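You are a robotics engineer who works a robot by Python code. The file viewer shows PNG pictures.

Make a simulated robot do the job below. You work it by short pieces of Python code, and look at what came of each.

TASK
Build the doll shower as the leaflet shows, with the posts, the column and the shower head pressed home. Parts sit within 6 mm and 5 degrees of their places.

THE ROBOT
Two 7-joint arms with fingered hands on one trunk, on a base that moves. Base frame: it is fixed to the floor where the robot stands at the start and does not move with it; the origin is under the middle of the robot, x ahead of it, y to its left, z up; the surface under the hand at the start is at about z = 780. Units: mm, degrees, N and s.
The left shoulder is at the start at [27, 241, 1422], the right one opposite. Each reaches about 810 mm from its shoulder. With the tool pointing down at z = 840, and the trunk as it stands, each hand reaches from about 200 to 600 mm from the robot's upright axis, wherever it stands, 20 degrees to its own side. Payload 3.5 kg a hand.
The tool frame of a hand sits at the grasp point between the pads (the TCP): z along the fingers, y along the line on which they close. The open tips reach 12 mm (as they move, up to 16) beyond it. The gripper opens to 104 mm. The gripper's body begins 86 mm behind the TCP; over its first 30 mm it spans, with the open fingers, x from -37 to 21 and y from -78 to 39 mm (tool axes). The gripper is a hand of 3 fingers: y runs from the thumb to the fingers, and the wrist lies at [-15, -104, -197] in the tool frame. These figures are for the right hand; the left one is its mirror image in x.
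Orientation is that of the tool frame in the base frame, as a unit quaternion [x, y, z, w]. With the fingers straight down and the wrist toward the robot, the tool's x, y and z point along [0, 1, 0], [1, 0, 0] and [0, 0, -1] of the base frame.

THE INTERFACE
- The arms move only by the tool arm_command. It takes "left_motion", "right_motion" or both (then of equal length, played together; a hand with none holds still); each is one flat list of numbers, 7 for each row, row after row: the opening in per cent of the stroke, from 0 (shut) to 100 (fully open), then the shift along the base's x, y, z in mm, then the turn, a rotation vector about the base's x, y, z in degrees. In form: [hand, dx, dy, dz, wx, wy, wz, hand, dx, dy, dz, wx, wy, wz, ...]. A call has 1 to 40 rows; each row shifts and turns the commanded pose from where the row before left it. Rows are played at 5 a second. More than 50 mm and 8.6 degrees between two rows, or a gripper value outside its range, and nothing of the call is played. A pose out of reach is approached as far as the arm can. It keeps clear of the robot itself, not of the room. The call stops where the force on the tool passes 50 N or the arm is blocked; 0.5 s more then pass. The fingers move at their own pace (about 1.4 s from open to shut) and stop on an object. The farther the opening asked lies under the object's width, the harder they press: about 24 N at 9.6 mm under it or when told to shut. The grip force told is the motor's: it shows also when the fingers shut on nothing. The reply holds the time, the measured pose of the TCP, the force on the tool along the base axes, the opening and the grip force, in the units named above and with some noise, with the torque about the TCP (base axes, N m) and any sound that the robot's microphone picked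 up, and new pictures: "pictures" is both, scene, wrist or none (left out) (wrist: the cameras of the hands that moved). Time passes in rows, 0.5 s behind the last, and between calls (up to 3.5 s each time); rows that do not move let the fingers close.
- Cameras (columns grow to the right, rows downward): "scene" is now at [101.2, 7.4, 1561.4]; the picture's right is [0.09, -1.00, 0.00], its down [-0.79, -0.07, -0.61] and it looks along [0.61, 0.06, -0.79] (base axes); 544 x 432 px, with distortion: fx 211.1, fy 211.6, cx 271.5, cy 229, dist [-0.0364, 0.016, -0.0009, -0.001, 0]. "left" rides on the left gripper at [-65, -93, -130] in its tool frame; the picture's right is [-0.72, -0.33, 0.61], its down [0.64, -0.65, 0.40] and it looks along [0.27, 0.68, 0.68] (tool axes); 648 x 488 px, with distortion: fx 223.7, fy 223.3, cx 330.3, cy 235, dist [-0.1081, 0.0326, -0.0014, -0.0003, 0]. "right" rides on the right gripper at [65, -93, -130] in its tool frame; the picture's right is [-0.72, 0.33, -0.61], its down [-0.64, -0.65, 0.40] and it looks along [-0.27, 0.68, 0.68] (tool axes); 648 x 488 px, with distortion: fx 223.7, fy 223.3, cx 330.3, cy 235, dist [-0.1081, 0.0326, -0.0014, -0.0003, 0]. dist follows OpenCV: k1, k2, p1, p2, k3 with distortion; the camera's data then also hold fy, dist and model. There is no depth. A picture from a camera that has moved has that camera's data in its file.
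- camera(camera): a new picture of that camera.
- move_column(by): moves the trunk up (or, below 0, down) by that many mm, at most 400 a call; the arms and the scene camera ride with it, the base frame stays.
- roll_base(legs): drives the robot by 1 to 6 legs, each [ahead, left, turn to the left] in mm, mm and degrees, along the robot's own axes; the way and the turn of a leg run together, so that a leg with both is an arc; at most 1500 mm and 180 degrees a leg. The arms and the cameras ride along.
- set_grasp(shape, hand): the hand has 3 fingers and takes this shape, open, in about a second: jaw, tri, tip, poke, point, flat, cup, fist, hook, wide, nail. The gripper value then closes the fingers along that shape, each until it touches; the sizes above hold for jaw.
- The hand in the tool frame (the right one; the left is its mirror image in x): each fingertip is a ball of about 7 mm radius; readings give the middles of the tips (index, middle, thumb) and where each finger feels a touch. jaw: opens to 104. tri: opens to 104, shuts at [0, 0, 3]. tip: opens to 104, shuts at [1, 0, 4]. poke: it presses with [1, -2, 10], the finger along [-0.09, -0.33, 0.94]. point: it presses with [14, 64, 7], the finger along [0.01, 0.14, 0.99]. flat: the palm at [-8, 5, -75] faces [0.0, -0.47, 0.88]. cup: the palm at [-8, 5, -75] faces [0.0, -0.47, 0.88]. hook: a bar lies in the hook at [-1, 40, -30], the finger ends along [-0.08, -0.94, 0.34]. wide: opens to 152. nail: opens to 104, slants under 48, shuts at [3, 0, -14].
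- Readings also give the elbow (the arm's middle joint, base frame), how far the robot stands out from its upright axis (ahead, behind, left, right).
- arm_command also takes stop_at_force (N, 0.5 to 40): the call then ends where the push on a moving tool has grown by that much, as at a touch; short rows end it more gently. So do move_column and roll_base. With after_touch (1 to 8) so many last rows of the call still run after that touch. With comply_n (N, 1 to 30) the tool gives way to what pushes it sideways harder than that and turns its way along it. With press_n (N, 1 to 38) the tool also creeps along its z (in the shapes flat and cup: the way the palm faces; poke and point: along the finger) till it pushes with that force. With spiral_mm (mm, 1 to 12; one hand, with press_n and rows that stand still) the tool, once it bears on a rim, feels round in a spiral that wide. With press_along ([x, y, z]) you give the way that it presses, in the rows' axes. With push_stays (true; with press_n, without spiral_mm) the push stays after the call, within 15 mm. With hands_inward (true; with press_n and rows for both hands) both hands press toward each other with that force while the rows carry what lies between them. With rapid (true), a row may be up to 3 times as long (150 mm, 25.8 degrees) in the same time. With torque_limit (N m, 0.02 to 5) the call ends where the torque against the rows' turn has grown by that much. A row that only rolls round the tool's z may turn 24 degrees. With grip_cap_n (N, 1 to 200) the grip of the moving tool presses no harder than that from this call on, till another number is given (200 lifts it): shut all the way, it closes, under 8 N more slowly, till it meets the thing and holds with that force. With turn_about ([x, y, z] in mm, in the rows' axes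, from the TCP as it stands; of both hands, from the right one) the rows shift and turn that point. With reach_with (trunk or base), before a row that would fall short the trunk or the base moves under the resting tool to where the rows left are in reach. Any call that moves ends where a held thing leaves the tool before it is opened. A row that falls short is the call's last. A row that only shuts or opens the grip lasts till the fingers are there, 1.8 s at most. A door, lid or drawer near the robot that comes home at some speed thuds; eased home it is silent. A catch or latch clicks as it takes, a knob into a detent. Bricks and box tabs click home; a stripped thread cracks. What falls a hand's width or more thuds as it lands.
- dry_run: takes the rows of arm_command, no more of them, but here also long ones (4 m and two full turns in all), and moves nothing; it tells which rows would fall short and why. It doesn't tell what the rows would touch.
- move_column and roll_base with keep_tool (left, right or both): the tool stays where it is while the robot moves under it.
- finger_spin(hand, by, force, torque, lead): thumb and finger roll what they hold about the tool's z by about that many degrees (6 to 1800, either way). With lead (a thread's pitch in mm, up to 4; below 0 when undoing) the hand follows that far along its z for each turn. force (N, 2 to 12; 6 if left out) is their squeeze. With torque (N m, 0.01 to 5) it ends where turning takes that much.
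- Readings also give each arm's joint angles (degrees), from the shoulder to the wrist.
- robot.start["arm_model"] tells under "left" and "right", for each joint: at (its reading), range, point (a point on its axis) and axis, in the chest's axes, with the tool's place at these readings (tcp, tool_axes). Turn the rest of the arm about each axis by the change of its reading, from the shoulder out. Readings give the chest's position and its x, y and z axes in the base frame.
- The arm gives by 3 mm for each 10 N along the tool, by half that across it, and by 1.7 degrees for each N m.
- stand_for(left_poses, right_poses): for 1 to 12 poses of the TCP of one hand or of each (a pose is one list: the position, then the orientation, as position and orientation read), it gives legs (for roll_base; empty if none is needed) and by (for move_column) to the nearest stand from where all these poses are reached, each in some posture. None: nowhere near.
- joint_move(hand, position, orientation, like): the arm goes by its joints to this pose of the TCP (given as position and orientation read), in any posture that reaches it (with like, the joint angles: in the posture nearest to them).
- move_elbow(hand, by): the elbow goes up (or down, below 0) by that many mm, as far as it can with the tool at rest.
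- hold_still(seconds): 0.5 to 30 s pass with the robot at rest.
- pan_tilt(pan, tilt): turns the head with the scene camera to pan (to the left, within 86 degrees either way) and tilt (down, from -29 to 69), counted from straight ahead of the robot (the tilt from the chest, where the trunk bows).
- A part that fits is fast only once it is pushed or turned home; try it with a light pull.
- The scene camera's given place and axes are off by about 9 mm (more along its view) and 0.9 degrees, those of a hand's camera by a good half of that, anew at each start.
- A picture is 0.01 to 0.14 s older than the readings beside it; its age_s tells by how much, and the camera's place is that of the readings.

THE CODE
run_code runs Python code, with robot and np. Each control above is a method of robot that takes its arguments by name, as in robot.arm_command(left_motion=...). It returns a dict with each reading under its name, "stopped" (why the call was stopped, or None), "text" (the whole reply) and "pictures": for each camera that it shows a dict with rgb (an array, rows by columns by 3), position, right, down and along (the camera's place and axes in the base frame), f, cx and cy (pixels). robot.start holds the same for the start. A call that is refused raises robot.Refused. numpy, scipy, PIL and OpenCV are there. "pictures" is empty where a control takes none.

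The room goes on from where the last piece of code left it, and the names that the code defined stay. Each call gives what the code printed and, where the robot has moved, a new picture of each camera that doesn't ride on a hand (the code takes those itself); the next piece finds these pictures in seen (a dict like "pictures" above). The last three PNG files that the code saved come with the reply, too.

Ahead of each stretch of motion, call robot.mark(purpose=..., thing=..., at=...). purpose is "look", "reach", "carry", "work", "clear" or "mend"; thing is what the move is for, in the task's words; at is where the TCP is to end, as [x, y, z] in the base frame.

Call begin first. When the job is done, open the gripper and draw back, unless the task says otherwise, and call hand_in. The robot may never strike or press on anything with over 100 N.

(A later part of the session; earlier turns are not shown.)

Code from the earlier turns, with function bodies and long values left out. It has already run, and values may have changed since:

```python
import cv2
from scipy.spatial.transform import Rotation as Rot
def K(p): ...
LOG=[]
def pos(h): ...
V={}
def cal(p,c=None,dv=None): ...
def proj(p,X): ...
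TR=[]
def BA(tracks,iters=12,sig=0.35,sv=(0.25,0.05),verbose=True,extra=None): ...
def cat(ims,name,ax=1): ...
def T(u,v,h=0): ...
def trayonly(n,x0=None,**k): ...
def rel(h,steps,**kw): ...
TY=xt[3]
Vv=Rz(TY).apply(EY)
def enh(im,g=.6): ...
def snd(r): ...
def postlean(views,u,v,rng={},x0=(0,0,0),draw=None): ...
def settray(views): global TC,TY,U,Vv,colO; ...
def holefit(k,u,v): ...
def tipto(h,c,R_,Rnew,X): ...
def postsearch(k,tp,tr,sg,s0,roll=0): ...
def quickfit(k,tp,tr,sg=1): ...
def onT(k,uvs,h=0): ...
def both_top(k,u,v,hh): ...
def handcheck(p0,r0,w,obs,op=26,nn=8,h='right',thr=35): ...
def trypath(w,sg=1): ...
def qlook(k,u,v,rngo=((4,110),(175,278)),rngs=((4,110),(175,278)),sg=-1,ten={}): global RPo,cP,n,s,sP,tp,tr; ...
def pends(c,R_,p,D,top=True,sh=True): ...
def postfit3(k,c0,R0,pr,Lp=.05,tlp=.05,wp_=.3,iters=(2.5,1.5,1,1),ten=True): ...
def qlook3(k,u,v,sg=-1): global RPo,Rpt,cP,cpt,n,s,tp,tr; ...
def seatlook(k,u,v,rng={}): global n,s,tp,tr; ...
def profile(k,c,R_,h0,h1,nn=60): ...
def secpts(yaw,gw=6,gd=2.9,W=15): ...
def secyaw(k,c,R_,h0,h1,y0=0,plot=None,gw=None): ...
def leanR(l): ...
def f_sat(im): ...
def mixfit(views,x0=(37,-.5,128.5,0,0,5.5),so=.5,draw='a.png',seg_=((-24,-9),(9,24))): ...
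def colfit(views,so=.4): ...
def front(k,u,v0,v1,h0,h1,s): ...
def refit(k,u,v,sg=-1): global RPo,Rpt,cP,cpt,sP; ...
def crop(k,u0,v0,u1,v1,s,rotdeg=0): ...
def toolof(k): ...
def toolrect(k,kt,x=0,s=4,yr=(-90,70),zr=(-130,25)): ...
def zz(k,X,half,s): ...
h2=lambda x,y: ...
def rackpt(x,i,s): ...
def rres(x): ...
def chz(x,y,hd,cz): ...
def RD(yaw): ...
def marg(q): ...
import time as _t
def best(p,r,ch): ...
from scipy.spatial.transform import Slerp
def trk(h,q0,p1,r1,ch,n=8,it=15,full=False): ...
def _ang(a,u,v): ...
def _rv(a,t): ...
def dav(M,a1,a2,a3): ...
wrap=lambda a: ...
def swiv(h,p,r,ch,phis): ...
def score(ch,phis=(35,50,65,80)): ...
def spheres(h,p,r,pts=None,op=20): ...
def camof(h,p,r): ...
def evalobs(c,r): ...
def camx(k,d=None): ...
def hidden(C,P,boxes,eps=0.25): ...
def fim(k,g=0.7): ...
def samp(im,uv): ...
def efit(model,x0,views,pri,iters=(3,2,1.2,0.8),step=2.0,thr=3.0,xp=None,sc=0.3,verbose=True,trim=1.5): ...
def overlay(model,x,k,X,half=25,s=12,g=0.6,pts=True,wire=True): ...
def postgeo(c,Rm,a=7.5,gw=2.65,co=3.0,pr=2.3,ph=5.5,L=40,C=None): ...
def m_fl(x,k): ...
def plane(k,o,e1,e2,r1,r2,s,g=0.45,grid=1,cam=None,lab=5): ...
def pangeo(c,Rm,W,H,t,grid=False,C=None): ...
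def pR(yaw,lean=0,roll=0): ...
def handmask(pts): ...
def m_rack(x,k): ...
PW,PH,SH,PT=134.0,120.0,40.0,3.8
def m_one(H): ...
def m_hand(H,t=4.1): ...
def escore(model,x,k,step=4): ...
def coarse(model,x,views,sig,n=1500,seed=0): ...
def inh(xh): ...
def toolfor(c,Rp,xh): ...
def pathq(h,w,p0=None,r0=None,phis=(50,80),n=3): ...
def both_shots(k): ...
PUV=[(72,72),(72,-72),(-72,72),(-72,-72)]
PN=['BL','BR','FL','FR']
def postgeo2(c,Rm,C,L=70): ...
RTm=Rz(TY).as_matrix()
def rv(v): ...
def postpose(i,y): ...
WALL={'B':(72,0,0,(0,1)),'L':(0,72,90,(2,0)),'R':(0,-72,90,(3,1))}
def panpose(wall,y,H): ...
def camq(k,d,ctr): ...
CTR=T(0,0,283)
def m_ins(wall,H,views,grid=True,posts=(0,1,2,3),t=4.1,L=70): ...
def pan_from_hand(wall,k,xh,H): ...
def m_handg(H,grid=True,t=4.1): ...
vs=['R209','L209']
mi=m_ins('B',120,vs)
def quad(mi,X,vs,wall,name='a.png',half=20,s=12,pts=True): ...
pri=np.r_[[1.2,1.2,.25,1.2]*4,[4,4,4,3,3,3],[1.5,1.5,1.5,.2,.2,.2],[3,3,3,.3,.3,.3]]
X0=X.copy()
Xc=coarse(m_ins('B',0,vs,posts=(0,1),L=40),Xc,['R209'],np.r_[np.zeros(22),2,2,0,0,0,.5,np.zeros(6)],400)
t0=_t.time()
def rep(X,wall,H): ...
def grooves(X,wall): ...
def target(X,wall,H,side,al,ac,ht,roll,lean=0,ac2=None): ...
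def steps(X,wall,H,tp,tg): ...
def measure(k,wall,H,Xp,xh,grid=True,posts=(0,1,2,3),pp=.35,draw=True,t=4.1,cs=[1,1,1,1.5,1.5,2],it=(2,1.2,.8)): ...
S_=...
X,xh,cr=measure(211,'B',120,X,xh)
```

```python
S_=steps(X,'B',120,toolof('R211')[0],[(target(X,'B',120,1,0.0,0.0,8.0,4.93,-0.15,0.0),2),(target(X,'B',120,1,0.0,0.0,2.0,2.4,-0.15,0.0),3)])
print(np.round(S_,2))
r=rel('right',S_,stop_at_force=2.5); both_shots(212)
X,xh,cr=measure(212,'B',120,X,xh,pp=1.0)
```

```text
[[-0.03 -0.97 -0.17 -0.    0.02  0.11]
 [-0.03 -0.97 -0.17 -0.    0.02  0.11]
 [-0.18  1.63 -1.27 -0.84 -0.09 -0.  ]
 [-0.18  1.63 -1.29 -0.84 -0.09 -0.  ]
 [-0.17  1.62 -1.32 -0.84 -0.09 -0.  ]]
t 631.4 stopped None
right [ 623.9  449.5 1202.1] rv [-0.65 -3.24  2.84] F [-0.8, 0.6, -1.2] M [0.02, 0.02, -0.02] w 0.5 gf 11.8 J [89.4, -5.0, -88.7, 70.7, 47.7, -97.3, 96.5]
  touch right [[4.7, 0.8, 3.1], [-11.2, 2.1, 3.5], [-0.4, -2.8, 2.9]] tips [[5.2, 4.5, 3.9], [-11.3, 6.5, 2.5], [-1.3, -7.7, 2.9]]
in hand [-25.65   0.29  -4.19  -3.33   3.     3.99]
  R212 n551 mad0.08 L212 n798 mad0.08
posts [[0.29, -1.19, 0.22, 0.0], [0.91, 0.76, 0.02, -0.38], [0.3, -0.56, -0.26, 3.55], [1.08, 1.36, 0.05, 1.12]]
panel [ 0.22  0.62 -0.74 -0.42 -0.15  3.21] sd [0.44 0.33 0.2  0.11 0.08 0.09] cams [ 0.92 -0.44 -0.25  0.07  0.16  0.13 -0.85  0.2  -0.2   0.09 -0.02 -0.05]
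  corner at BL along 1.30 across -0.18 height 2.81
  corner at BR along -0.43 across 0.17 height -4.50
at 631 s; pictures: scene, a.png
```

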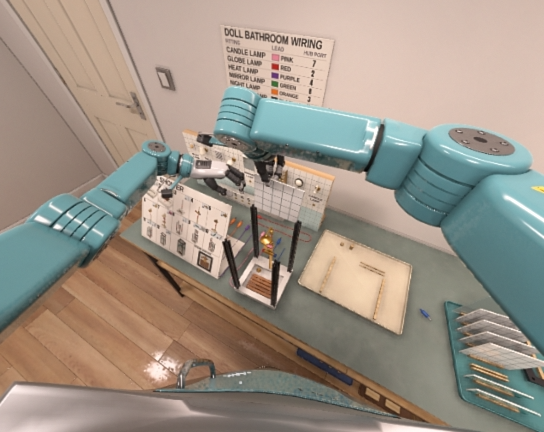

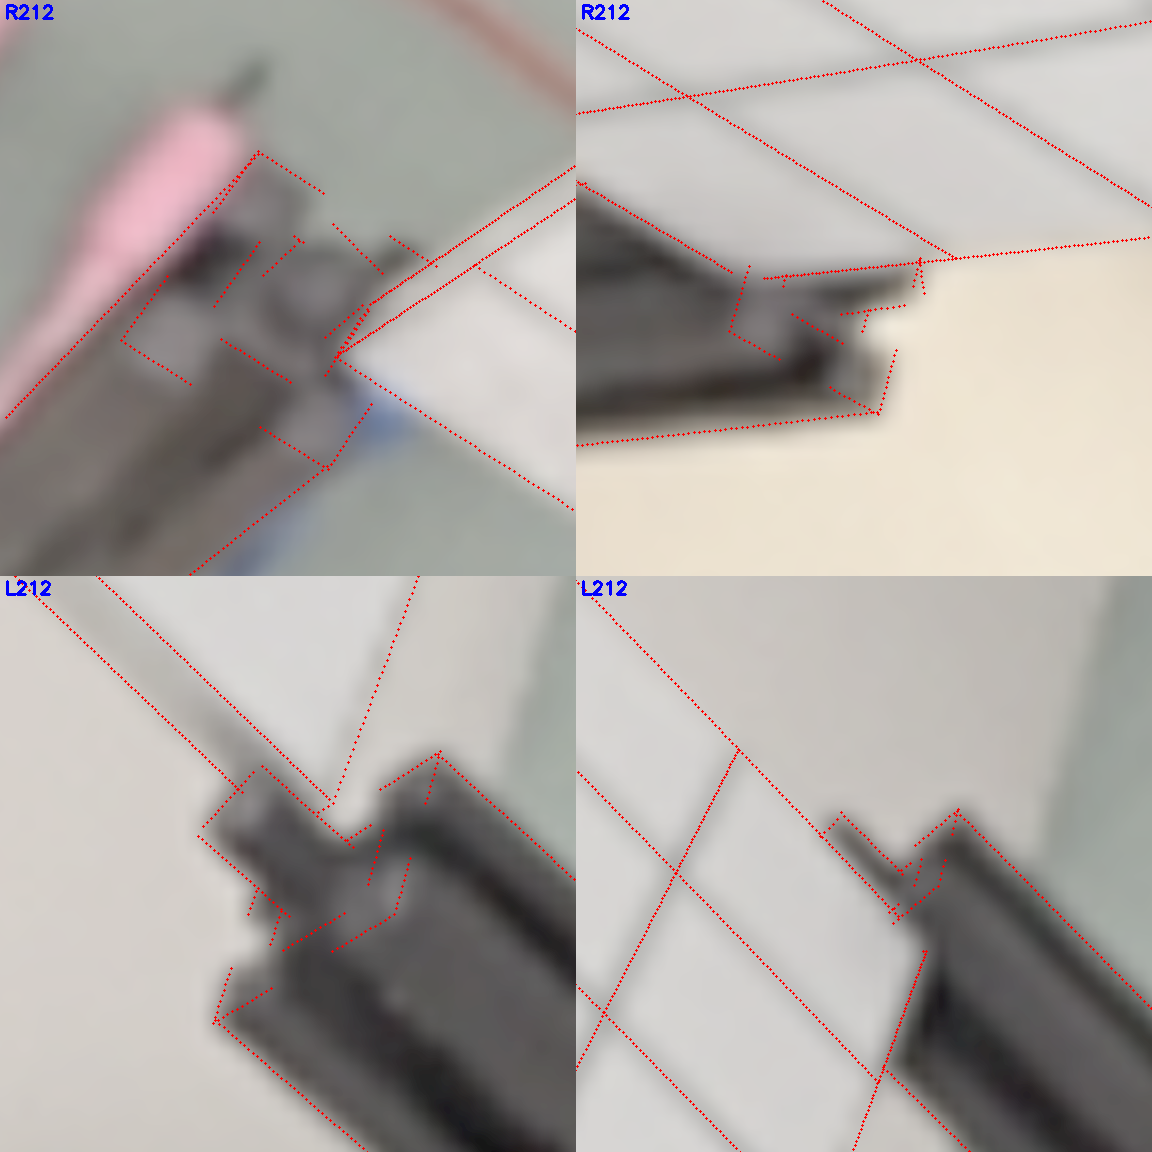

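```python
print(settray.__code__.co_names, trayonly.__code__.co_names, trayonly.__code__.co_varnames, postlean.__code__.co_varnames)
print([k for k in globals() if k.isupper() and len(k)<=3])
cat([overlay(m_ins('B',120,['R212','L212'],L=283),X,'L212',(510,220),(138,170),4,0.7,False),overlay(m_ins('B',120,['R212','L212'],L=283),X,'R212',(190,370),(150,118),4,0.7,False)],'a.png')
```

```text
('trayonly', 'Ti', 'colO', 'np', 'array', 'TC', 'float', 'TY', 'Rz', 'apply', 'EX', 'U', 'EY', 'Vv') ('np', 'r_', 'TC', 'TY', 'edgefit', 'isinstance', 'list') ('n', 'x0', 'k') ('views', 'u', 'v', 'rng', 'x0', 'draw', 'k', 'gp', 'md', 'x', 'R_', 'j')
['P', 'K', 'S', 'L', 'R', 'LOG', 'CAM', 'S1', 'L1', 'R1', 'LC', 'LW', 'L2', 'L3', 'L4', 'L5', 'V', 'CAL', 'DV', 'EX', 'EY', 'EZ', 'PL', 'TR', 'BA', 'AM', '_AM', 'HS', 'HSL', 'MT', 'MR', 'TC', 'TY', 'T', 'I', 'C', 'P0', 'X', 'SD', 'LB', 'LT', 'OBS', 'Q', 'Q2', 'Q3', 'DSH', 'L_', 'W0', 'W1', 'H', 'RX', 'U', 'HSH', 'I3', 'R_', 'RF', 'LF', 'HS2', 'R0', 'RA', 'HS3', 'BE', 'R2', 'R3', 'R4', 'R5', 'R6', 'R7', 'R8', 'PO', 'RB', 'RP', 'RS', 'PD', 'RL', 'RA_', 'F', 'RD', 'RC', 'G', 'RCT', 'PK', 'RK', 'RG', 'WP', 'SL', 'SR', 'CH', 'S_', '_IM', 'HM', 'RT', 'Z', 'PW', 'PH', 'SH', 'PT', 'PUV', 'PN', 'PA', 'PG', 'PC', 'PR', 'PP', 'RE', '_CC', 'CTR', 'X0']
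at 631 s; pictures: none, as the robot has not moved
```

```python
mf=m_ins('B',120,['R212','L212'],L=283)
cat([overlay(mf,X,'L212',(510,220),(138,170),5,0.7,False)],'a.png'); cat([overlay(mf,X,'R212',(190,370),(150,118),6,0.7,False)],'b.png')
print(TR if not callable(TR) else 'fn', BA if not callable(BA) else 'fn')
```

```text
, 783.  ]), 'obs': {'R15': array([ 95., 143.]), 'R9': array([237.6 ,  36.77]), 'R': array([167.97,  95.99]), 'R3': array([279.46, 183.91]), 'R16': array([66.88, 88.73]), 'R18': array([ 83.11, 116.91])}, 'pl': 'table', 'Xf': array([876.4 , 295.79, 788.06]), 'sd': array([0.59, 0.87, 0.99])}, {'X': array([816.29, 256.16, 783.  ]), 'obs': {'R15': array([ 57., 232.]), 'R14': array([208.42, 201.57]), 'R18': array([ 31.4 , 216.38]), 'R26': array([221.33, 251.01])}, 'pl': 'table', 'Xf': array([814.49, 252.47, 786.75]), 'sd': array([0.16, 0.33, 0.63])}, {'X': array([806.87, -30.99, 783.  ]), 'obs': {'R15': array([368., 429.]), 'S8': array([385.98, 229.18]), 'R16': array([409.23, 457.28]), 'R18': array([386.87, 443.18]), 'S12': array([386.74, 229.06]), 'S13': array([386.43, 228.98]), 'R26': array([398.85, 392.54]), 'L10': array([568.77, 182.12]), 'L11': array([395.2 , 228.96]), 'S14': array([279.14, 215.93]), 'S150': array([457.54, 270.26])}, 'pl': 'table', 'Xf': array([805.75, -31.47, 787.72]), 'sd': array([0.16, 0.59, 0.5 ])}, {'X': array([825.23,   7.57, 783.  ]), 'obs': {'R15': array([345., 393.]), 'R4': array([120.27,  93.99]), 'R16': array([381.23, 412.88]), 'R18': array([361.49, 403.04]), 'R26': array([382.67, 365.53])}, 'pl': 'table', 'Xf': array([823.87,   5.81, 786.4 ]), 'sd': array([0.19, 0.39, 0.42])}, {'X': array([784.33, -25.15, 783.  ]), 'obs': {'R15': array([358., 457.]), 'R4': array([112.53, 110.02]), 'R26': array([392.29, 409.8 ])}, 'pl':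 'table', 'Xf': array([783.39, -26.14, 787.21]), 'sd': array([0.25, 1.74, 1.64])}, {'X': array([492.23, 356.36, 783.  ]), 'obs': {'R19': array([110., 268.]), 'R1': array([183.5 , 366.53]), 'R2': array([184.28, 367.14]), 'S12': array([263.93, 307.75]), 'S13': array([263.91, 307.67]), 'R25': array([110.94, 261.49]), 'R21': array([101.72, 235.09]), 'L10': array([532.29, 301.36]), 'L11': array([399.34, 467.46]), 'S14': array([144.02, 325.98]), 'R50': array([203.72, 366.56]), 'R55': array([176.69, 340.15]), 'S150': array([305.28, 314.24])}, 'pl': 'table', 'Xf': array([499.52, 356.28, 802.6 ]), 'sd': array([0.16, 0.08, 0.44])}, {'X': array([600.8 , 367.65, 783.  ]), 'obs': {'R19': array([197., 403.]), 'R1': array([218.91, 306.06]), 'R2': array([219.64, 306.57]), 'R3': array([169.2 , 206.71]), 'R25': array([201.01, 401.19]), 'R21': array([216.83, 414.  ]), 'L10': array([496.75, 264.73]), 'L11': array([346.98, 413.61]), 'R50': array([262.  , 394.52]), 'R55': array([245.11, 374.41])}, 'pl': 'table', 'Xf': array([598.64, 366.71, 802.22]), 'sd': array([0.19, 0.1 , 0.71])}, {'X': array([561.08, 375.12, 783.  ]), 'obs': {'R19': array([182., 344.]), 'S8': array([259.93, 284.62]), 'S12': array([260.1 , 284.55]), 'S13': array([260.5 , 284.53]), 'R25': array([184.89, 340.62]), 'R21': array([194.46, 337.34]), 'L11': array([359.58, 437.07]), 'R50': array([245.66, 377.32]), 'R55': array([227.81, 354.46]), 'S150': array([306.01, 290.08])}, 'pl': 'table', 'Xf': array([562.41, 373.86, 797.76]), 'sd': array([0.15, 0.19, 1.3 ])}, {'X': array([469.42, 483.07, 802.  ]), 'obs': {'R19': array([260., 195.]), 'R11': array([186.  , 309.56]), 'R12': array([189.8 , 307.03]), 'R1': array([ 73.2 , 341.39]), 'R2': array([ 74.48, 341.93]), 'R3': array([ 17.82, 183.98]), 'L1': array([500.81, 214.78]), 'L6': array([528.54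,  83.99]), 'S8': array([211.12, 314.62]), 'S12': array([211.08, 314.64]), 'S13': array([210.99, 314.64]), 'R25': array([263.82, 189.39]), 'R21': array([282.65, 164.67]), 'L10': array([482.2 , 332.47]), 'S14': array([ 80.68, 350.11]), 'R50': array([240.43, 293.21]), 'R55': array([226.38, 259.93]), 'S150': array([253.63, 304.91])}, 'pl': 'tray', 'Xf': array([470.38, 483.94, 803.19]), 'sd': array([0.1 , 0.12, 0.24]), 'dead': True}, {'X': array([498.62, 356.17, 802.  ]), 'obs': {'R19': array([110., 268.]), 'R11': array([355.15, 386.4 ]), 'R12': array([369.6 , 389.07]), 'R1': array([183.56, 366.66]), 'R2': array([184.36, 367.26]), 'L1': array([546.9 , 159.15]), 'S8': array([263.92, 307.68]), 'S12': array([263.94, 307.75]), 'S13': array([263.9 , 307.68]), 'R25': array([110.94, 261.49]), 'R21': array([101.72, 235.1 ]), 'L10': array([532.29, 301.35]), 'L11': array([399.34, 467.47]), 'S14': array([144.  , 325.98]), 'R50': array([203.72, 366.56]), 'R55': array([176.7 , 340.15]), 'S150': array([305.28, 314.23])}, 'pl': 'tray', 'Xf': array([499.34, 356.27, 802.17]), 'sd': array([0.1 , 0.08, 0.23]), 'dead': True}, {'X': array([485.38, 475.78, 802.  ]), 'obs': {'R19': array([261., 210.]), 'R10': array([203.61, 311.95]), 'R11': array([215.52, 297.03]), 'R12': array([221.74, 293.5 ]), 'R13': array([233.84, 275.82]), 'R1': array([ 93.25, 332.19]), 'R2': array([ 94.49, 332.78]), 'R3': array([ 42.04, 184.56]), 'S8': array([215.68, 308.29]), 'S12': array([215.64, 308.28]), 'S13': array([215.56, 308.28]), 'R25': array([264.85, 204.75]), 'R21': array([284.55, 181.1 ]), 'L10': array([481.29, 323.29]), 'S14': array([ 87.17, 341.36]), 'R50': array([245.09, 300.67]), 'R55': array([231.17, 267.6 ]), 'S150': array([258.89, 300.33])}, 'pl': 'tray', 'Xf': array([486.21, 476.96, 802.59]), 'sd': array([0.09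, 0.1 , 0.23]), 'dead': True}, {'X': array([596.66, 366.37, 802.  ]), 'obs': {'R19': array([197., 403.]), 'R1': array([218.9 , 306.08]), 'R2': array([219.63, 306.59]), 'R3': array([169.16, 206.72]), 'L1': array([497.63, 143.72]), 'L6': array([523.39,  32.04]), 'R25': array([201.01, 401.19]), 'R21': array([216.84, 414.03]), 'L10': array([496.74, 264.72]), 'L11': array([346.98, 413.6 ]), 'R50': array([262.  , 394.52]), 'R55': array([245.11, 374.4 ])}, 'pl': 'tray', 'Xf': array([598.75, 366.75, 801.69]), 'sd': array([0.16, 0.09, 0.59]), 'dead': True}, {'X': array([560.79, 373.11, 802.  ]), 'obs': {'R19': array([182., 344.]), 'S8': array([260.16, 284.57])}, 'pl': 'tray', 'Xf': array([562.33, 373.88, 798.13]), 'sd': array([0.24, 0.31, 2.43]), 'dead': True}, {'X': array([481.57, 501.64, 802.  ]), 'obs': {'R19': array([280., 202.]), 'L1': array([487.21, 217.52]), 'L6': array([513.89,  90.43]), 'S8': array([205.11, 308.73]), 'S12': array([205.05, 308.73]), 'S13': array([204.96, 308.73]), 'L10': array([469.42, 328.95]), 'S14': array([ 73.57, 345.59]), 'R50': array([251.82, 288.91]), 'R55': array([239.96, 255.25]), 'S150': array([249.27, 297.73])}, 'pl': 'tray', 'Xf': array([482.59, 502.69, 802.92]), 'sd': array([0.21, 0.23, 0.37]), 'dead': True}, {'X': array([564.69, 454.14, 802.  ]), 'obs': {'R19': array([282., 293.]), 'R1': array([154.59, 290.92]), 'R2': array([155.5 , 291.44])}, 'pl': 'tray', 'Xf': array([566.34, 461.8 , 790.44]), 'sd': array([0.29, 0.48, 1.16]), 'dead': True}, {'X': array([548.2, 371.1, 802. ]), 'obs': {'R19': array([170., 328.]), 'S8': array([260.34, 289.09])}, 'pl': 'tray', 'Xf': array([549.34, 371.74, 798.68]), 'sd': array([0.24, 0.27, 2.12]), 'dead': True}, {'X': array([550.25, 378.22, 802.  ]), 'obs': {'R19': array([183., 325.]), 'S8': array([257.93, 288.22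])}, 'pl': 'tray', 'Xf': array([551.43, 379.11, 798.3 ]), 'sd': array([0.24, 0.38, 2.47]), 'dead': True}, {'X': array([867.3 , 600.23, 820.29]), 'obs': {'R19': array([493., 441.]), 'R3': array([204.1,  93.4]), 'R25': array([497.07, 439.49]), 'R45': array([175.01, 133.75])}, 'pl': 'board', 'Xf': array([846.46, 583.26, 832.26]), 'sd': array([0.74, 0.7 , 0.44])}, {'X': array([865.2 , 640.71, 794.96]), 'obs': {'R19': array([475., 409.]), 'R3': array([191.36,  89.9 ]), 'R25': array([478.2, 407.3]), 'S14': array([ 77.61, 226.86]), 'R45': array([164.84, 138.  ])}, 'pl': 'board', 'Xf': array([844.13, 620.65, 808.81]), 'sd': array([0.79, 0.87, 0.57])}, {'X': array([867.27, 600.75, 796.44]), 'obs': {'R19': array([473., 436.]), 'R3': array([201.98, 100.37]), 'S8': array([210.96, 202.52]), 'S12': array([210.97, 202.31]), 'S13': array([210.9 , 202.29]), 'R25': array([476.61, 434.37]), 'L11': array([182.91, 387.1 ]), 'S14': array([ 90.17, 224.48]), 'R45': array([178.12, 147.16]), 'S150': array([273.97, 198.2 ])}, 'pl': 'board', 'Xf': array([846.44, 583.74, 810.06]), 'sd': array([0.58, 0.51, 0.46])}] fn
at 631 s; pictures: a.png, b.png
```

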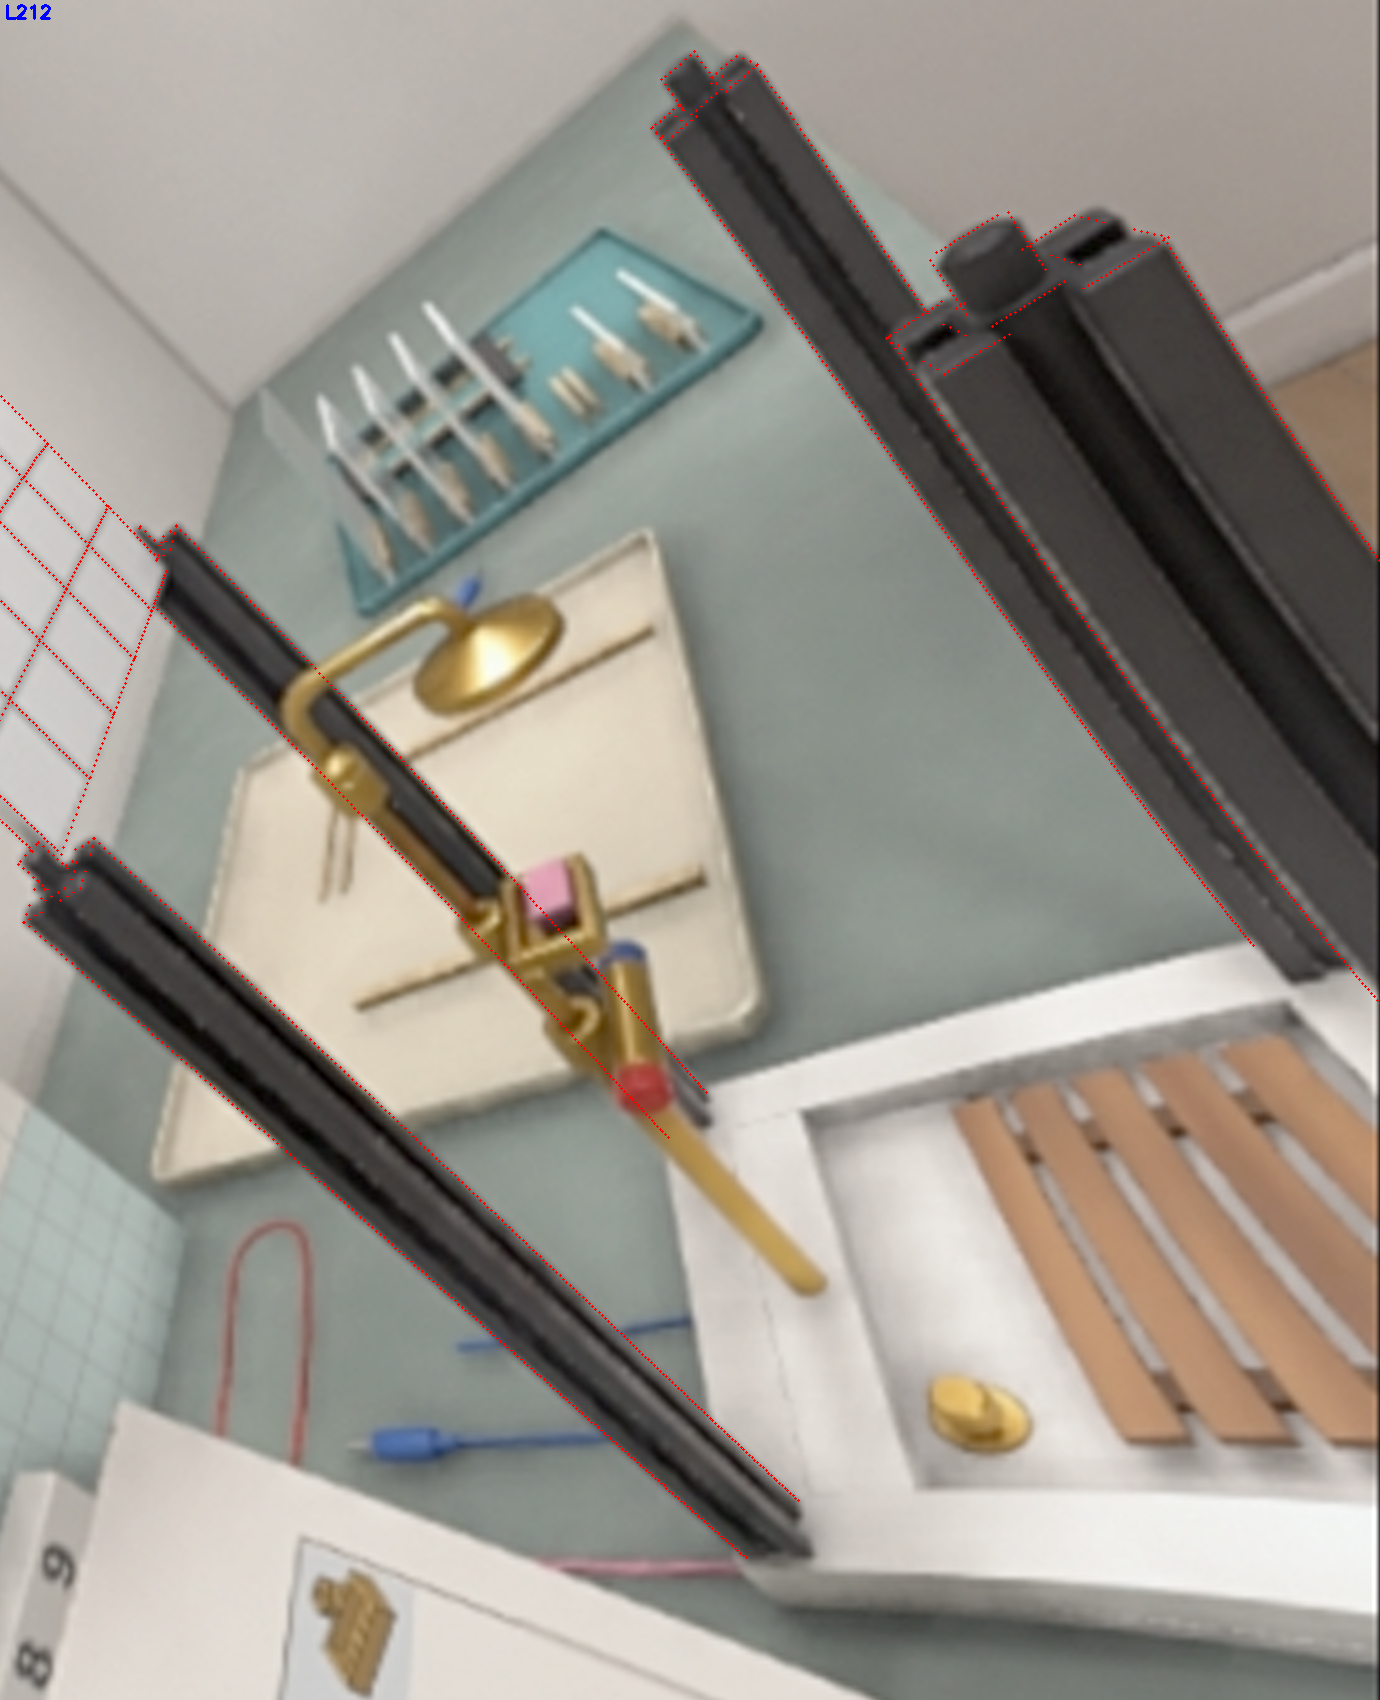

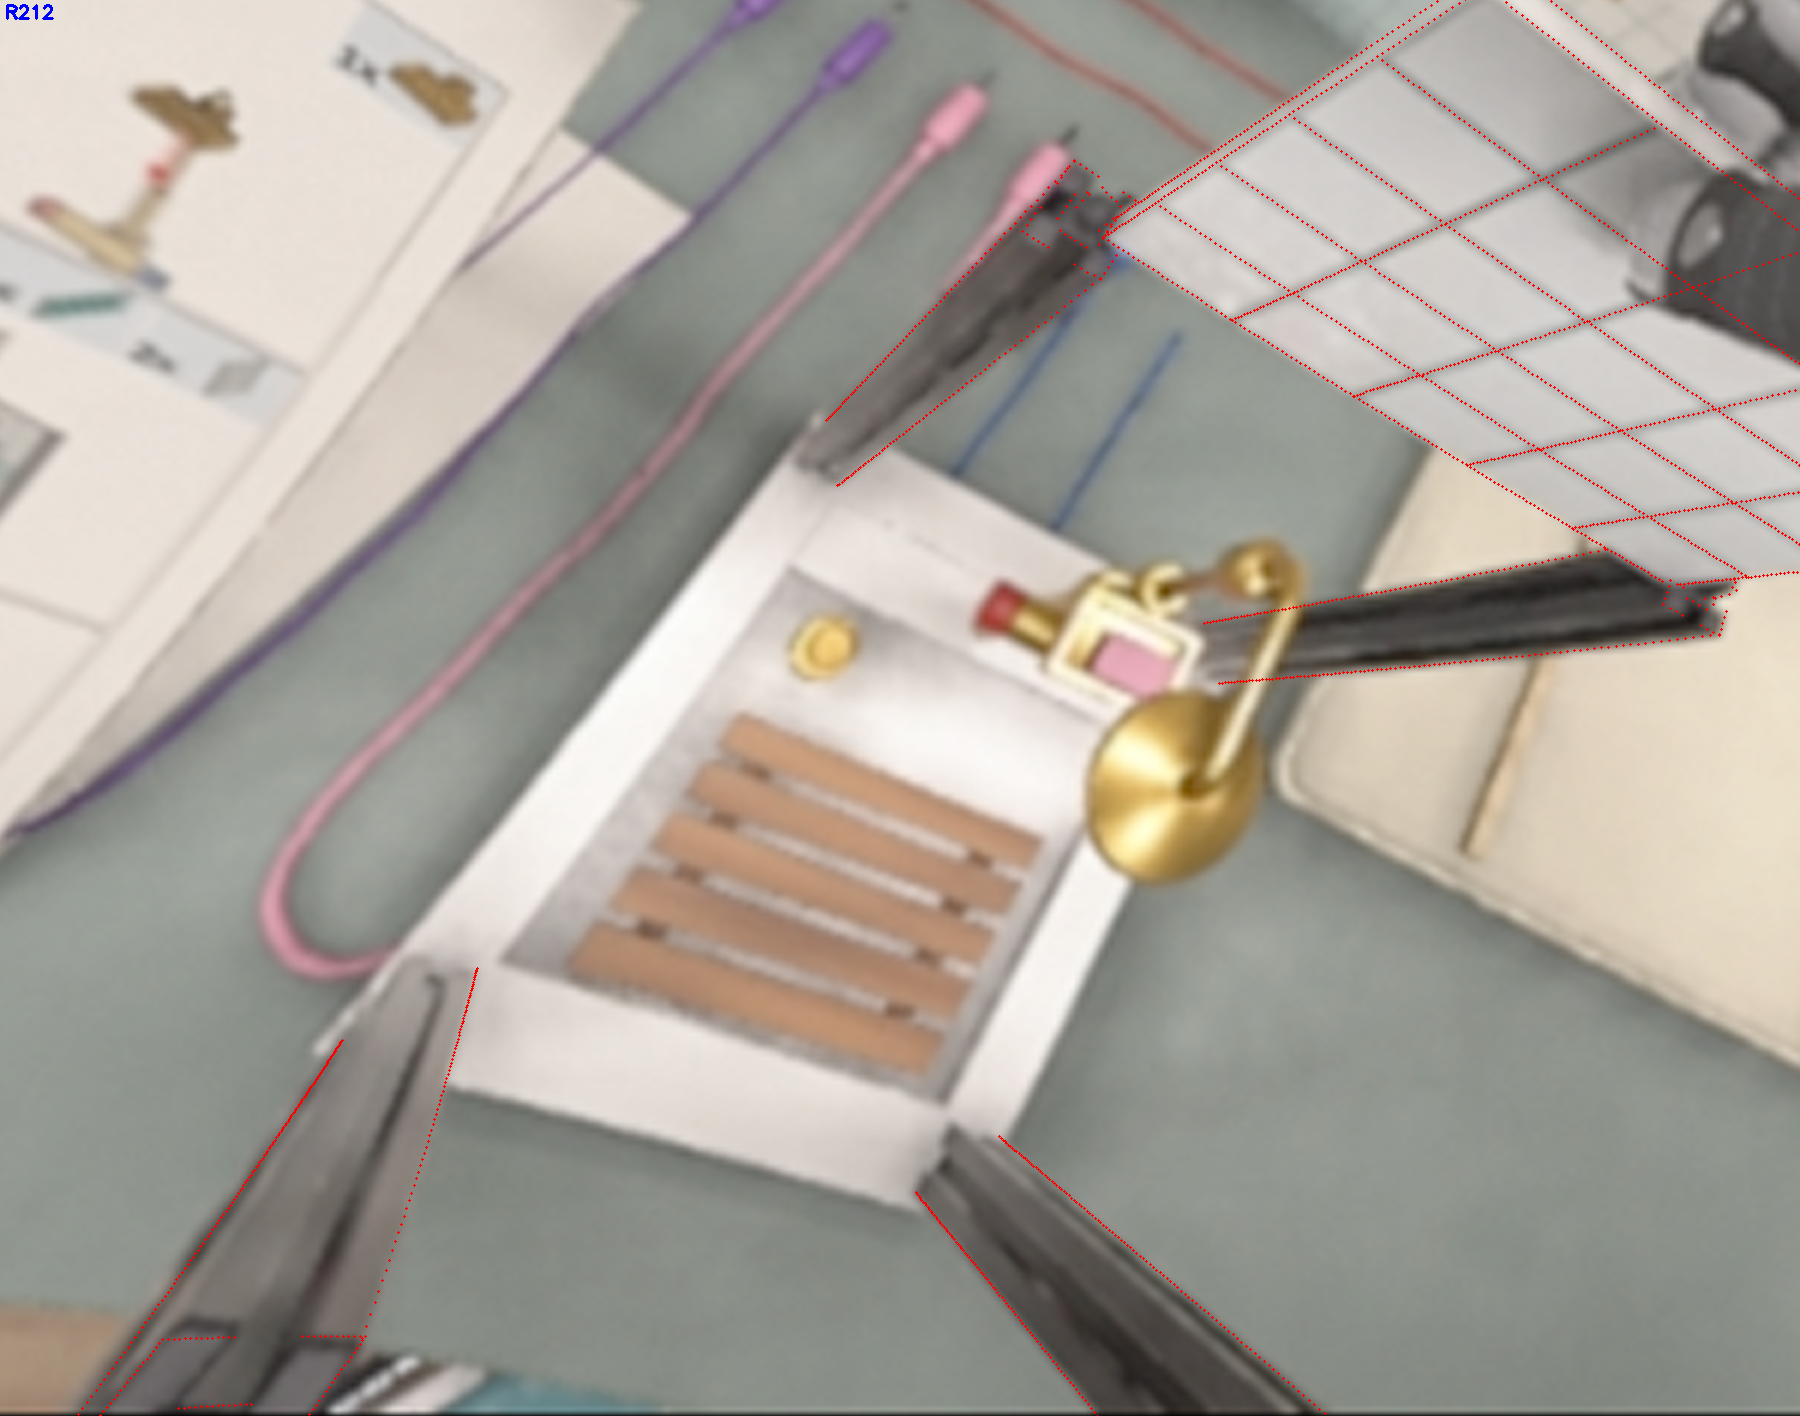

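```python
vs=['R211','L211','R209','R212']
def m_full(x,k):
    j=vs.index(k); cam=camq(k,x[24+6*j:30+6*j],CTR); C=cam['position']; A=[];B=[];pol=[];bx=[]
    for i in range(4):
        a,b,b_=postgeo2(*postpose(i,x[4*i:4*i+4]),C,280); A.append(a);B.append(b);pol+=[0]*len(a);bx+=b_
    if k[1:]=='211':
        c,Rm=panpose('B',x[16:22],x[23]); a,b,p_,b_=pangeo(c,Rm,x[22],x[23],4.1,True,C); A.append(a);B.append(b);pol+=p_;bx+=b_
    else:
        c,Rm=panpose('B',[2.9,.3,24.5,0,.6,1.5] if k=='R209' else X[16:22],120); bx+=pangeo(c,Rm,137,121,6)[3]
    bx.append((T(45,0,130),RTm,[16,27,135]))
    return cam,np.vstack(A),np.vstack(B),pol,bx
X0=np.r_[X[:16],[1.03,.75,2.75,0,-.19,4.93],134,120,[1,-.59,.17,.17,.16,.11],[-1.06,.34,.1,.09,-.05,-.13],[.37,-.22,-.99,.06,.05,.16],X[22:28]]
xp=X0.copy(); xp[:16]=0
pri=np.r_[[3,3,.25,2]*4,[4,4,4,3,3,3],3,3,[2,2,2,.3,.3,.3]*4]
XF=efit(m_full,X0,vs,pri,iters=(1.5,1,.8),step=4,xp=xp,trim=1.2)
print(np.round(XF[:16].reshape(4,4),2),np.round(efit.sd[:16].reshape(4,4),2),np.round(XF[16:24],2),np.round(efit.sd[16:24],2),np.round(XF[24:].reshape(-1,6),2))
```

```text
R211 n344 mad0.10 L211 n505 mad0.08 R209 n117 mad0.16 R212 n132 mad0.16
[[-0.4  -1.    0.04  1.54]
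 [ 0.5   1.97 -0.03  1.27]
 [ 0.48 -0.36  0.01  2.98]
 [ 1.39  2.84  0.04 -0.5 ]] [[0.52 0.54 0.22 0.81]
 [0.52 0.69 0.24 1.3 ]
 [0.49 0.54 0.21 0.25]
 [0.47 0.99 0.22 0.44]] [  1.5    0.37   2.66  -0.24  -0.2    4.98 133.72 119.21] [0.62 0.54 0.29 0.1  0.11 0.12 0.42 0.36] [[ 1.   -0.58 -1.01  0.2   0.05  0.3 ]
 [-0.69 -0.58 -0.46  0.14 -0.02 -0.02]
 [ 0.26 -0.13 -2.11  0.09 -0.03  0.16]
 [ 0.9  -0.35 -1.37 -0.09  0.16  0.3 ]]
at 631 s; pictures: none, as the robot has not moved
```

```python
robot.mark(purpose='work',thing='tile panel',at=list(map(float,pos('right')-Vv*3)))
r=rel('right',[tuple(-Vv*1.0)]*3+[(0,0,0)]*2,stop_at_force=2.5,grip_cap_n=20); print(r.get('right_mean force')); both_shots(213)
X,xh,cr=measure(213,'B',120,X,xh,pp=1.0,cs=[1,1,1,3,3,3])
def shiftpx(k0,k1,c,half=9):
    a=cv2.cvtColor(V[k0]['rgb'],cv2.COLOR_RGB2GRAY).astype(np.float32); b=cv2.cvtColor(V[k1]['rgb'],cv2.COLOR_RGB2GRAY).astype(np.float32)
    x,y=np.round(c).astype(int); W_=np.array([[1,0,x-half],[0,1,y-half]],np.float32)
    try: _,W_=cv2.findTransformECC(a[y-half:y+half+1,x-half:x+half+1],b,W_,cv2.MOTION_TRANSLATION,(3,100,1e-6),None,1)
    except Exception: return np.array([np.nan]*2)
    return np.array([W_[0,2]-(x-half),W_[1,2]-(y-half)])
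def lshift(k0,k1):
    for nm,P_ in [('BL',T(72,72,268)),('BR',T(72,-72,262)),('FL',T(-72,72,283)),('FR',T(-72,-72,283)),('trayBL',T(72,72,0)),('head',T(11,0,245))]:
        print(nm,np.round(shiftpx(k0,k1,proj(cal(k0),np.array([P_]))[0]),2),end='; ')
    print('bg',np.round(shiftpx(k0,k1,(290,360),14),2),np.round(shiftpx(k0,k1,(500,160),12),2))
lshift('L211','L212'); lshift('L211','L213')
```

```text
t 632.7 stopped None
right [ 625.2  447.8 1199.7] rv [-0.57 -3.49  2.84] F [0.4, 0.5, -0.7] M [-0.04, -0.03, -0.03] w 0.0 gf 19.5 J [89.3, -4.4, -88.7, 71.5, 47.7, -97.4, 96.7]
  touch right [[5.9, -1.2, 2.4], [-11.2, 1.4, 2.9], [0.1, -4.2, 2.9]] tips [[5.5, 3.1, 3.0], [-9.1, 6.0, 3.1], [-1.4, -9.0, 3.6]]
[-0.37, -0.06, -0.64]
in hand [-25.76   0.9   -3.3   -7.2   -0.06   4.87]
  R213 n513 mad0.09 L213 n778 mad0.08
posts [[0.64, -0.94, 0.24, 0.26], [-1.4, 0.77, 0.01, -0.48], [0.6, -0.59, -0.27, 3.63], [1.59, 1.55, 0.06, 1.14]]
panel [-0.03  7.44 -1.88 -4.6  -3.07  4.03] sd [0.44 0.33 0.21 0.1  0.08 0.1 ] cams [ 1.16 -1.54 -0.11  0.1   0.23  0.24 -0.52  0.3  -0.1   0.05  0.05  0.03]
  corner at BL along 0.51 across 1.17 height 2.61
  corner at BR along -0.40 across 14.41 height -6.57
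BL [0.03 0.04]; BR [0.48 0.3 ]; FL [ 0.08 -0.08]; FR [ 0.   -0.07]; trayBL [ 0.02 -0.03]; head [ 0.06 -0.03]; bg [ 0.04 -0.02] [-0.04  0.02]
BL [0.21 0.32]; BR [ 0.94 -2.07]; FL [ 0.17 -0.09]; FR [ 0.14 -0.04]; trayBL [0.   0.09]; head [ 0.1  -0.03]; bg [-0.03  0.04] [0.02 0.02]
at 633 s; pictures: scene, a.png
```

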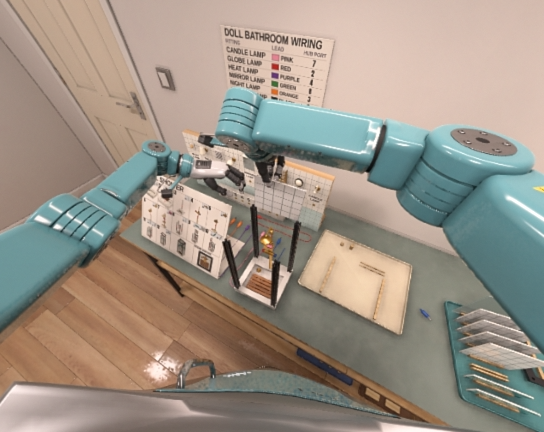

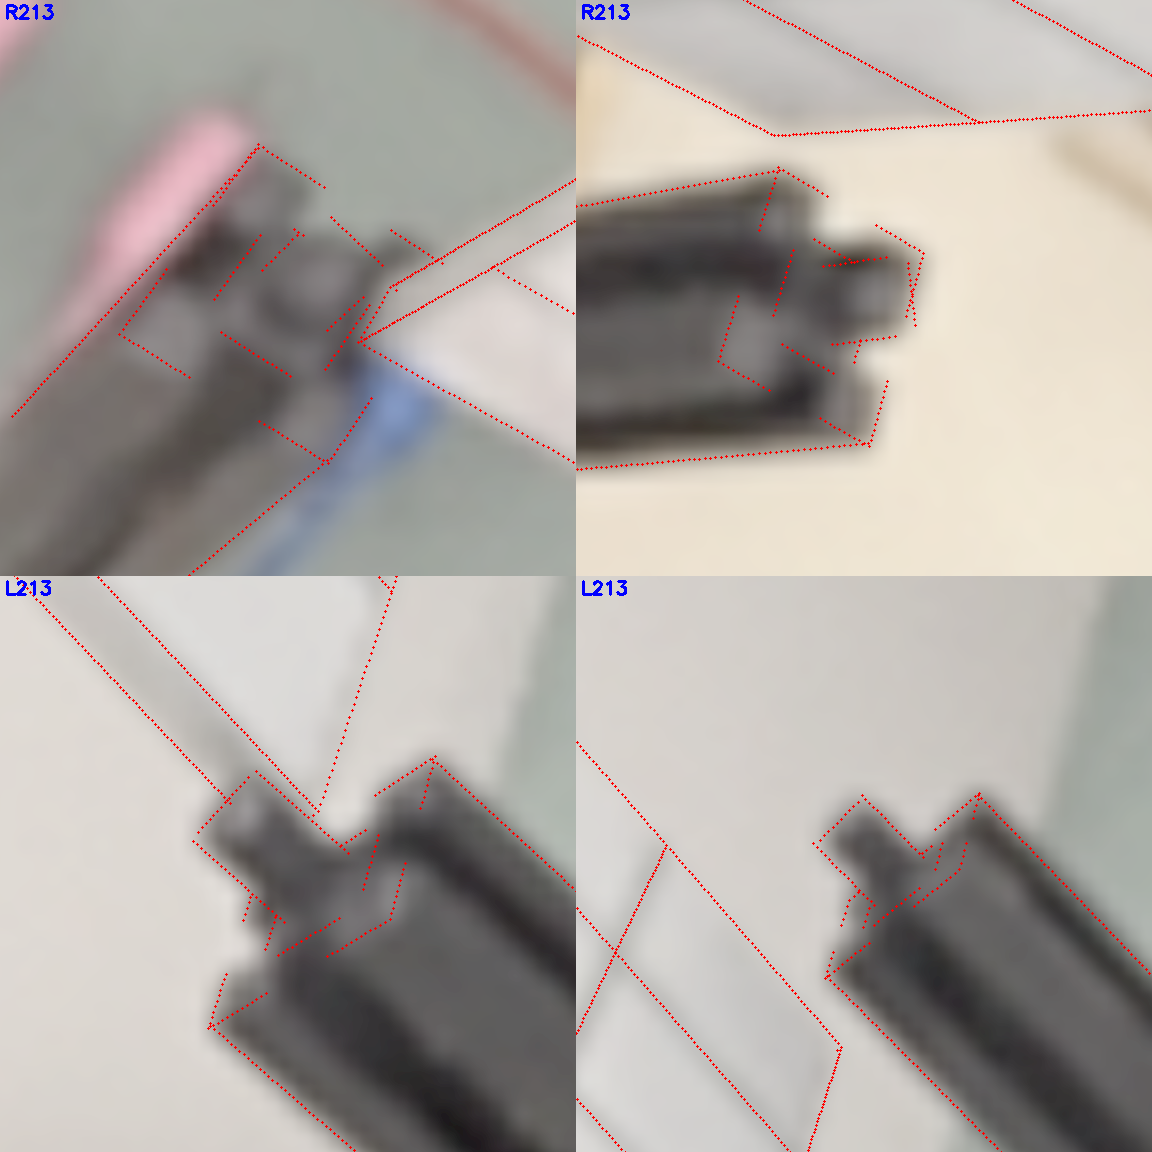

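```python
a=[enh(crop(k,385,135,445,195,10),0.5) for k in ['L211','L212','L213']]
cat(a,'a.png')
cat([enh(crop(k,190,260,420,420,4),0.7) for k in ['R212','R213']],'b.png')
print(snd(LOG[-1]) if True else '', LOG[-1].get('heard'))
def m_lenf(vs,H):
    def m(x,k):
        j=vs.index(k); cam=camq(k,x[22+6*j:28+6*j],CTR); C=cam['position']; A=[];B=[];pol=[];bx=[]
        for i in range(4):
            a,b,b_=postgeo2(*postpose(i,x[4*i:4*i+4]),C,280); A.append(a);B.append(b);pol+=[0]*len(a);bx+=b_
        if H:
            c,Rm=panpose(WL,x[16:22],H); a,b,p_,b_=pangeo(c,Rm,PW,H,4.1,H==120,C); A.append(a);B.append(b);pol+=p_;bx+=b_
        bx.append((T(45,0,130),RTm,[16,27,135]))
        return cam,np.vstack(A),np.vstack(B),pol,bx
    return m
WL='B'; vs=['R213','L213']; xp=X.copy(); xp[:16]=0
XF=efit(m_lenf(vs,120),X,vs,np.r_[[3,3,.25,4]*4,[4,4,4,3,3,3],[2,2,2,.3,.3,.3]*2],iters=(1.5,1,.8),step=3,xp=xp,trim=1.2); rep(XF,'B',120); print(np.round(efit.sd[:16].reshape(4,4),2))
```

```text
Traceback (most recent call last):
  File "code446", line 4, in <module>
    print(snd(LOG[-1]) if True else '', LOG[-1].get('heard'))
          ~~~^^^^^^^^^
  File "code330", line 1, in snd
    def snd(r): return [l for l in r['text'].split('\n') if any(w in l.lower() for w in ('sound','heard','snap','click','pop','thud'))]
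                                   ~^^^^^^^^
KeyError: 'text'
at 633 s; pictures: a.png, b.png
```

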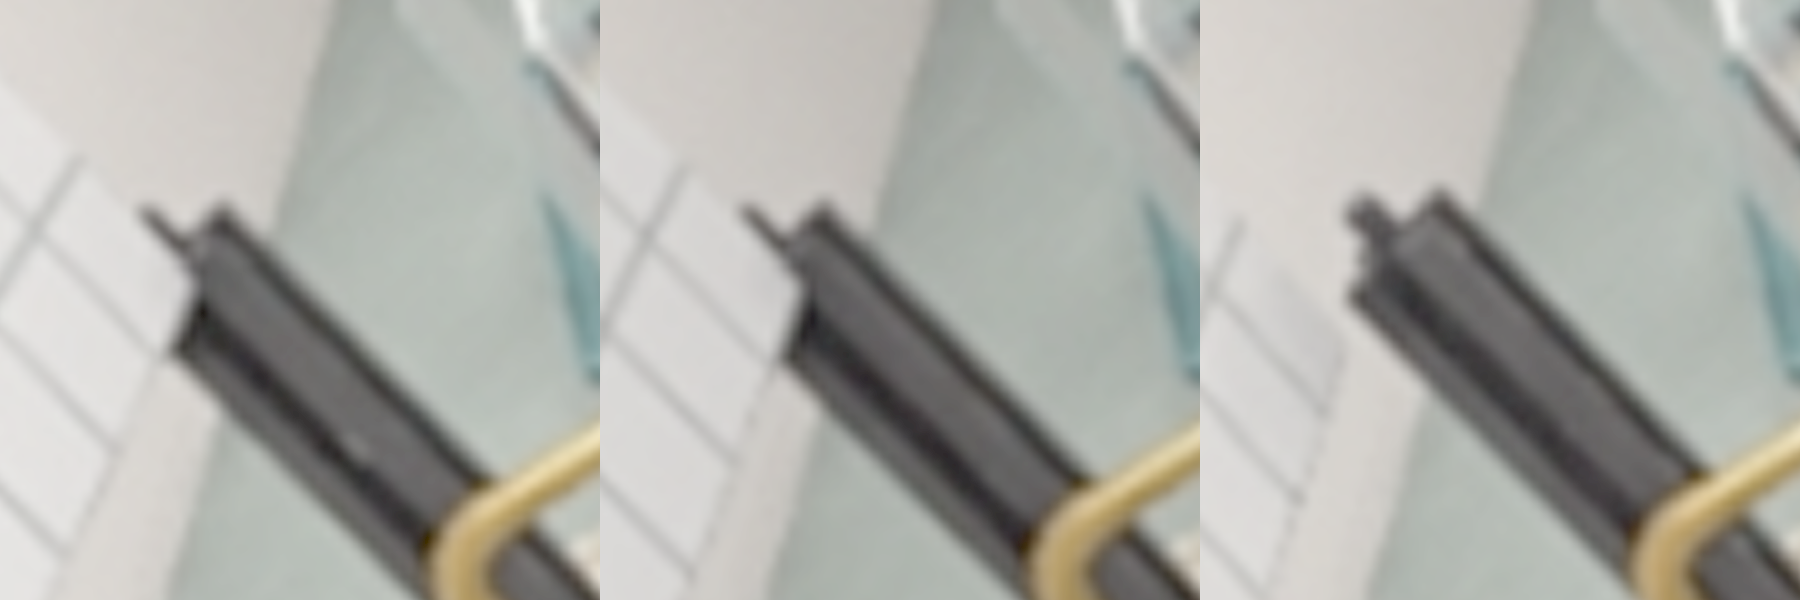

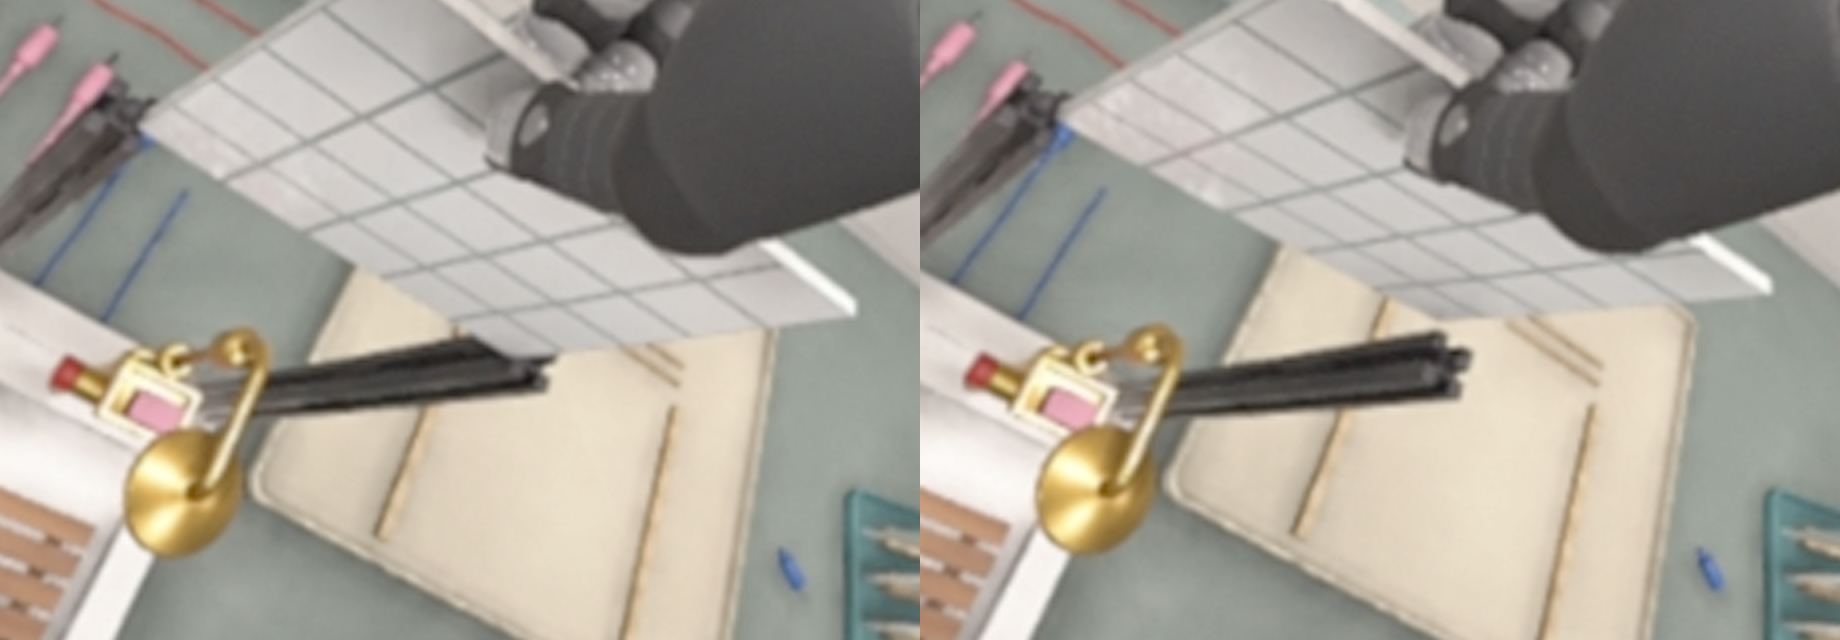

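```python
print(LOG[-1].get('heard'))
def m_lenf(vs,H):
    def m(x,k):
        j=vs.index(k); cam=camq(k,x[22+6*j:28+6*j],CTR); C=cam['position']; A=[];B=[];pol=[];bx=[]
        for i in range(4):
            a,b,b_=postgeo2(*postpose(i,x[4*i:4*i+4]),C,280); A.append(a);B.append(b);pol+=[0]*len(a);bx+=b_
        if H:
            c,Rm=panpose(WL,x[16:22],H); a,b,p_,b_=pangeo(c,Rm,PW,H,4.1,H==120,C); A.append(a);B.append(b);pol+=p_;bx+=b_
        bx.append((T(45,0,130),RTm,[16,27,135]))
        return cam,np.vstack(A),np.vstack(B),pol,bx
    return m
WL='B'; vs=['R213','L213']; xp=X.copy(); xp[:16]=0
XF=efit(m_lenf(vs,120),X,vs,np.r_[[3,3,.15,4]*4,[4,4,4,3,3,3],[2,2,2,.3,.3,.3]*2],iters=(1.5,1,.8),step=3,xp=xp,trim=1.2); rep(XF,'B',120); print(np.round(efit.sd[:16].reshape(4,4),2))
mf=m_lenf(vs,120)
cat([np.hstack([overlay(mf,XF,k,T(72,-72,283),14,22,0.45,True) for k in vs]),np.hstack([overlay(mf,XF,k,T(72,-72,283),14,22,0.45,False,False) for k in vs])],'a.png',0)
```

```text
None
  R213 n451 mad0.11 L213 n643 mad0.08
posts [[0.43, -1.44, 0.0, 2.38], [-1.56, 0.53, -0.01, -0.38], [0.46, -0.05, 0.0, 3.19], [1.52, 1.28, 0.01, 0.83]]
panel [-0.33  7.25 -1.88 -4.69 -3.11  3.97] sd [0.58 0.52 0.27 0.09 0.11 0.12] cams [ 1.13 -2.06 -0.42  0.04  0.23  0.32 -0.67 -0.12 -0.2  -0.01 -0.02  0.09]
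  corner at BL along 0.70 across 0.89 height 2.78
  corner at BR along -0.46 across 14.50 height -6.50
[[0.52 0.61 0.14 0.98]
 [0.52 0.61 0.15 1.54]
 [0.51 0.61 0.14 0.21]
 [0.5  0.98 0.14 0.41]]
at 633 s; pictures: a.png
```

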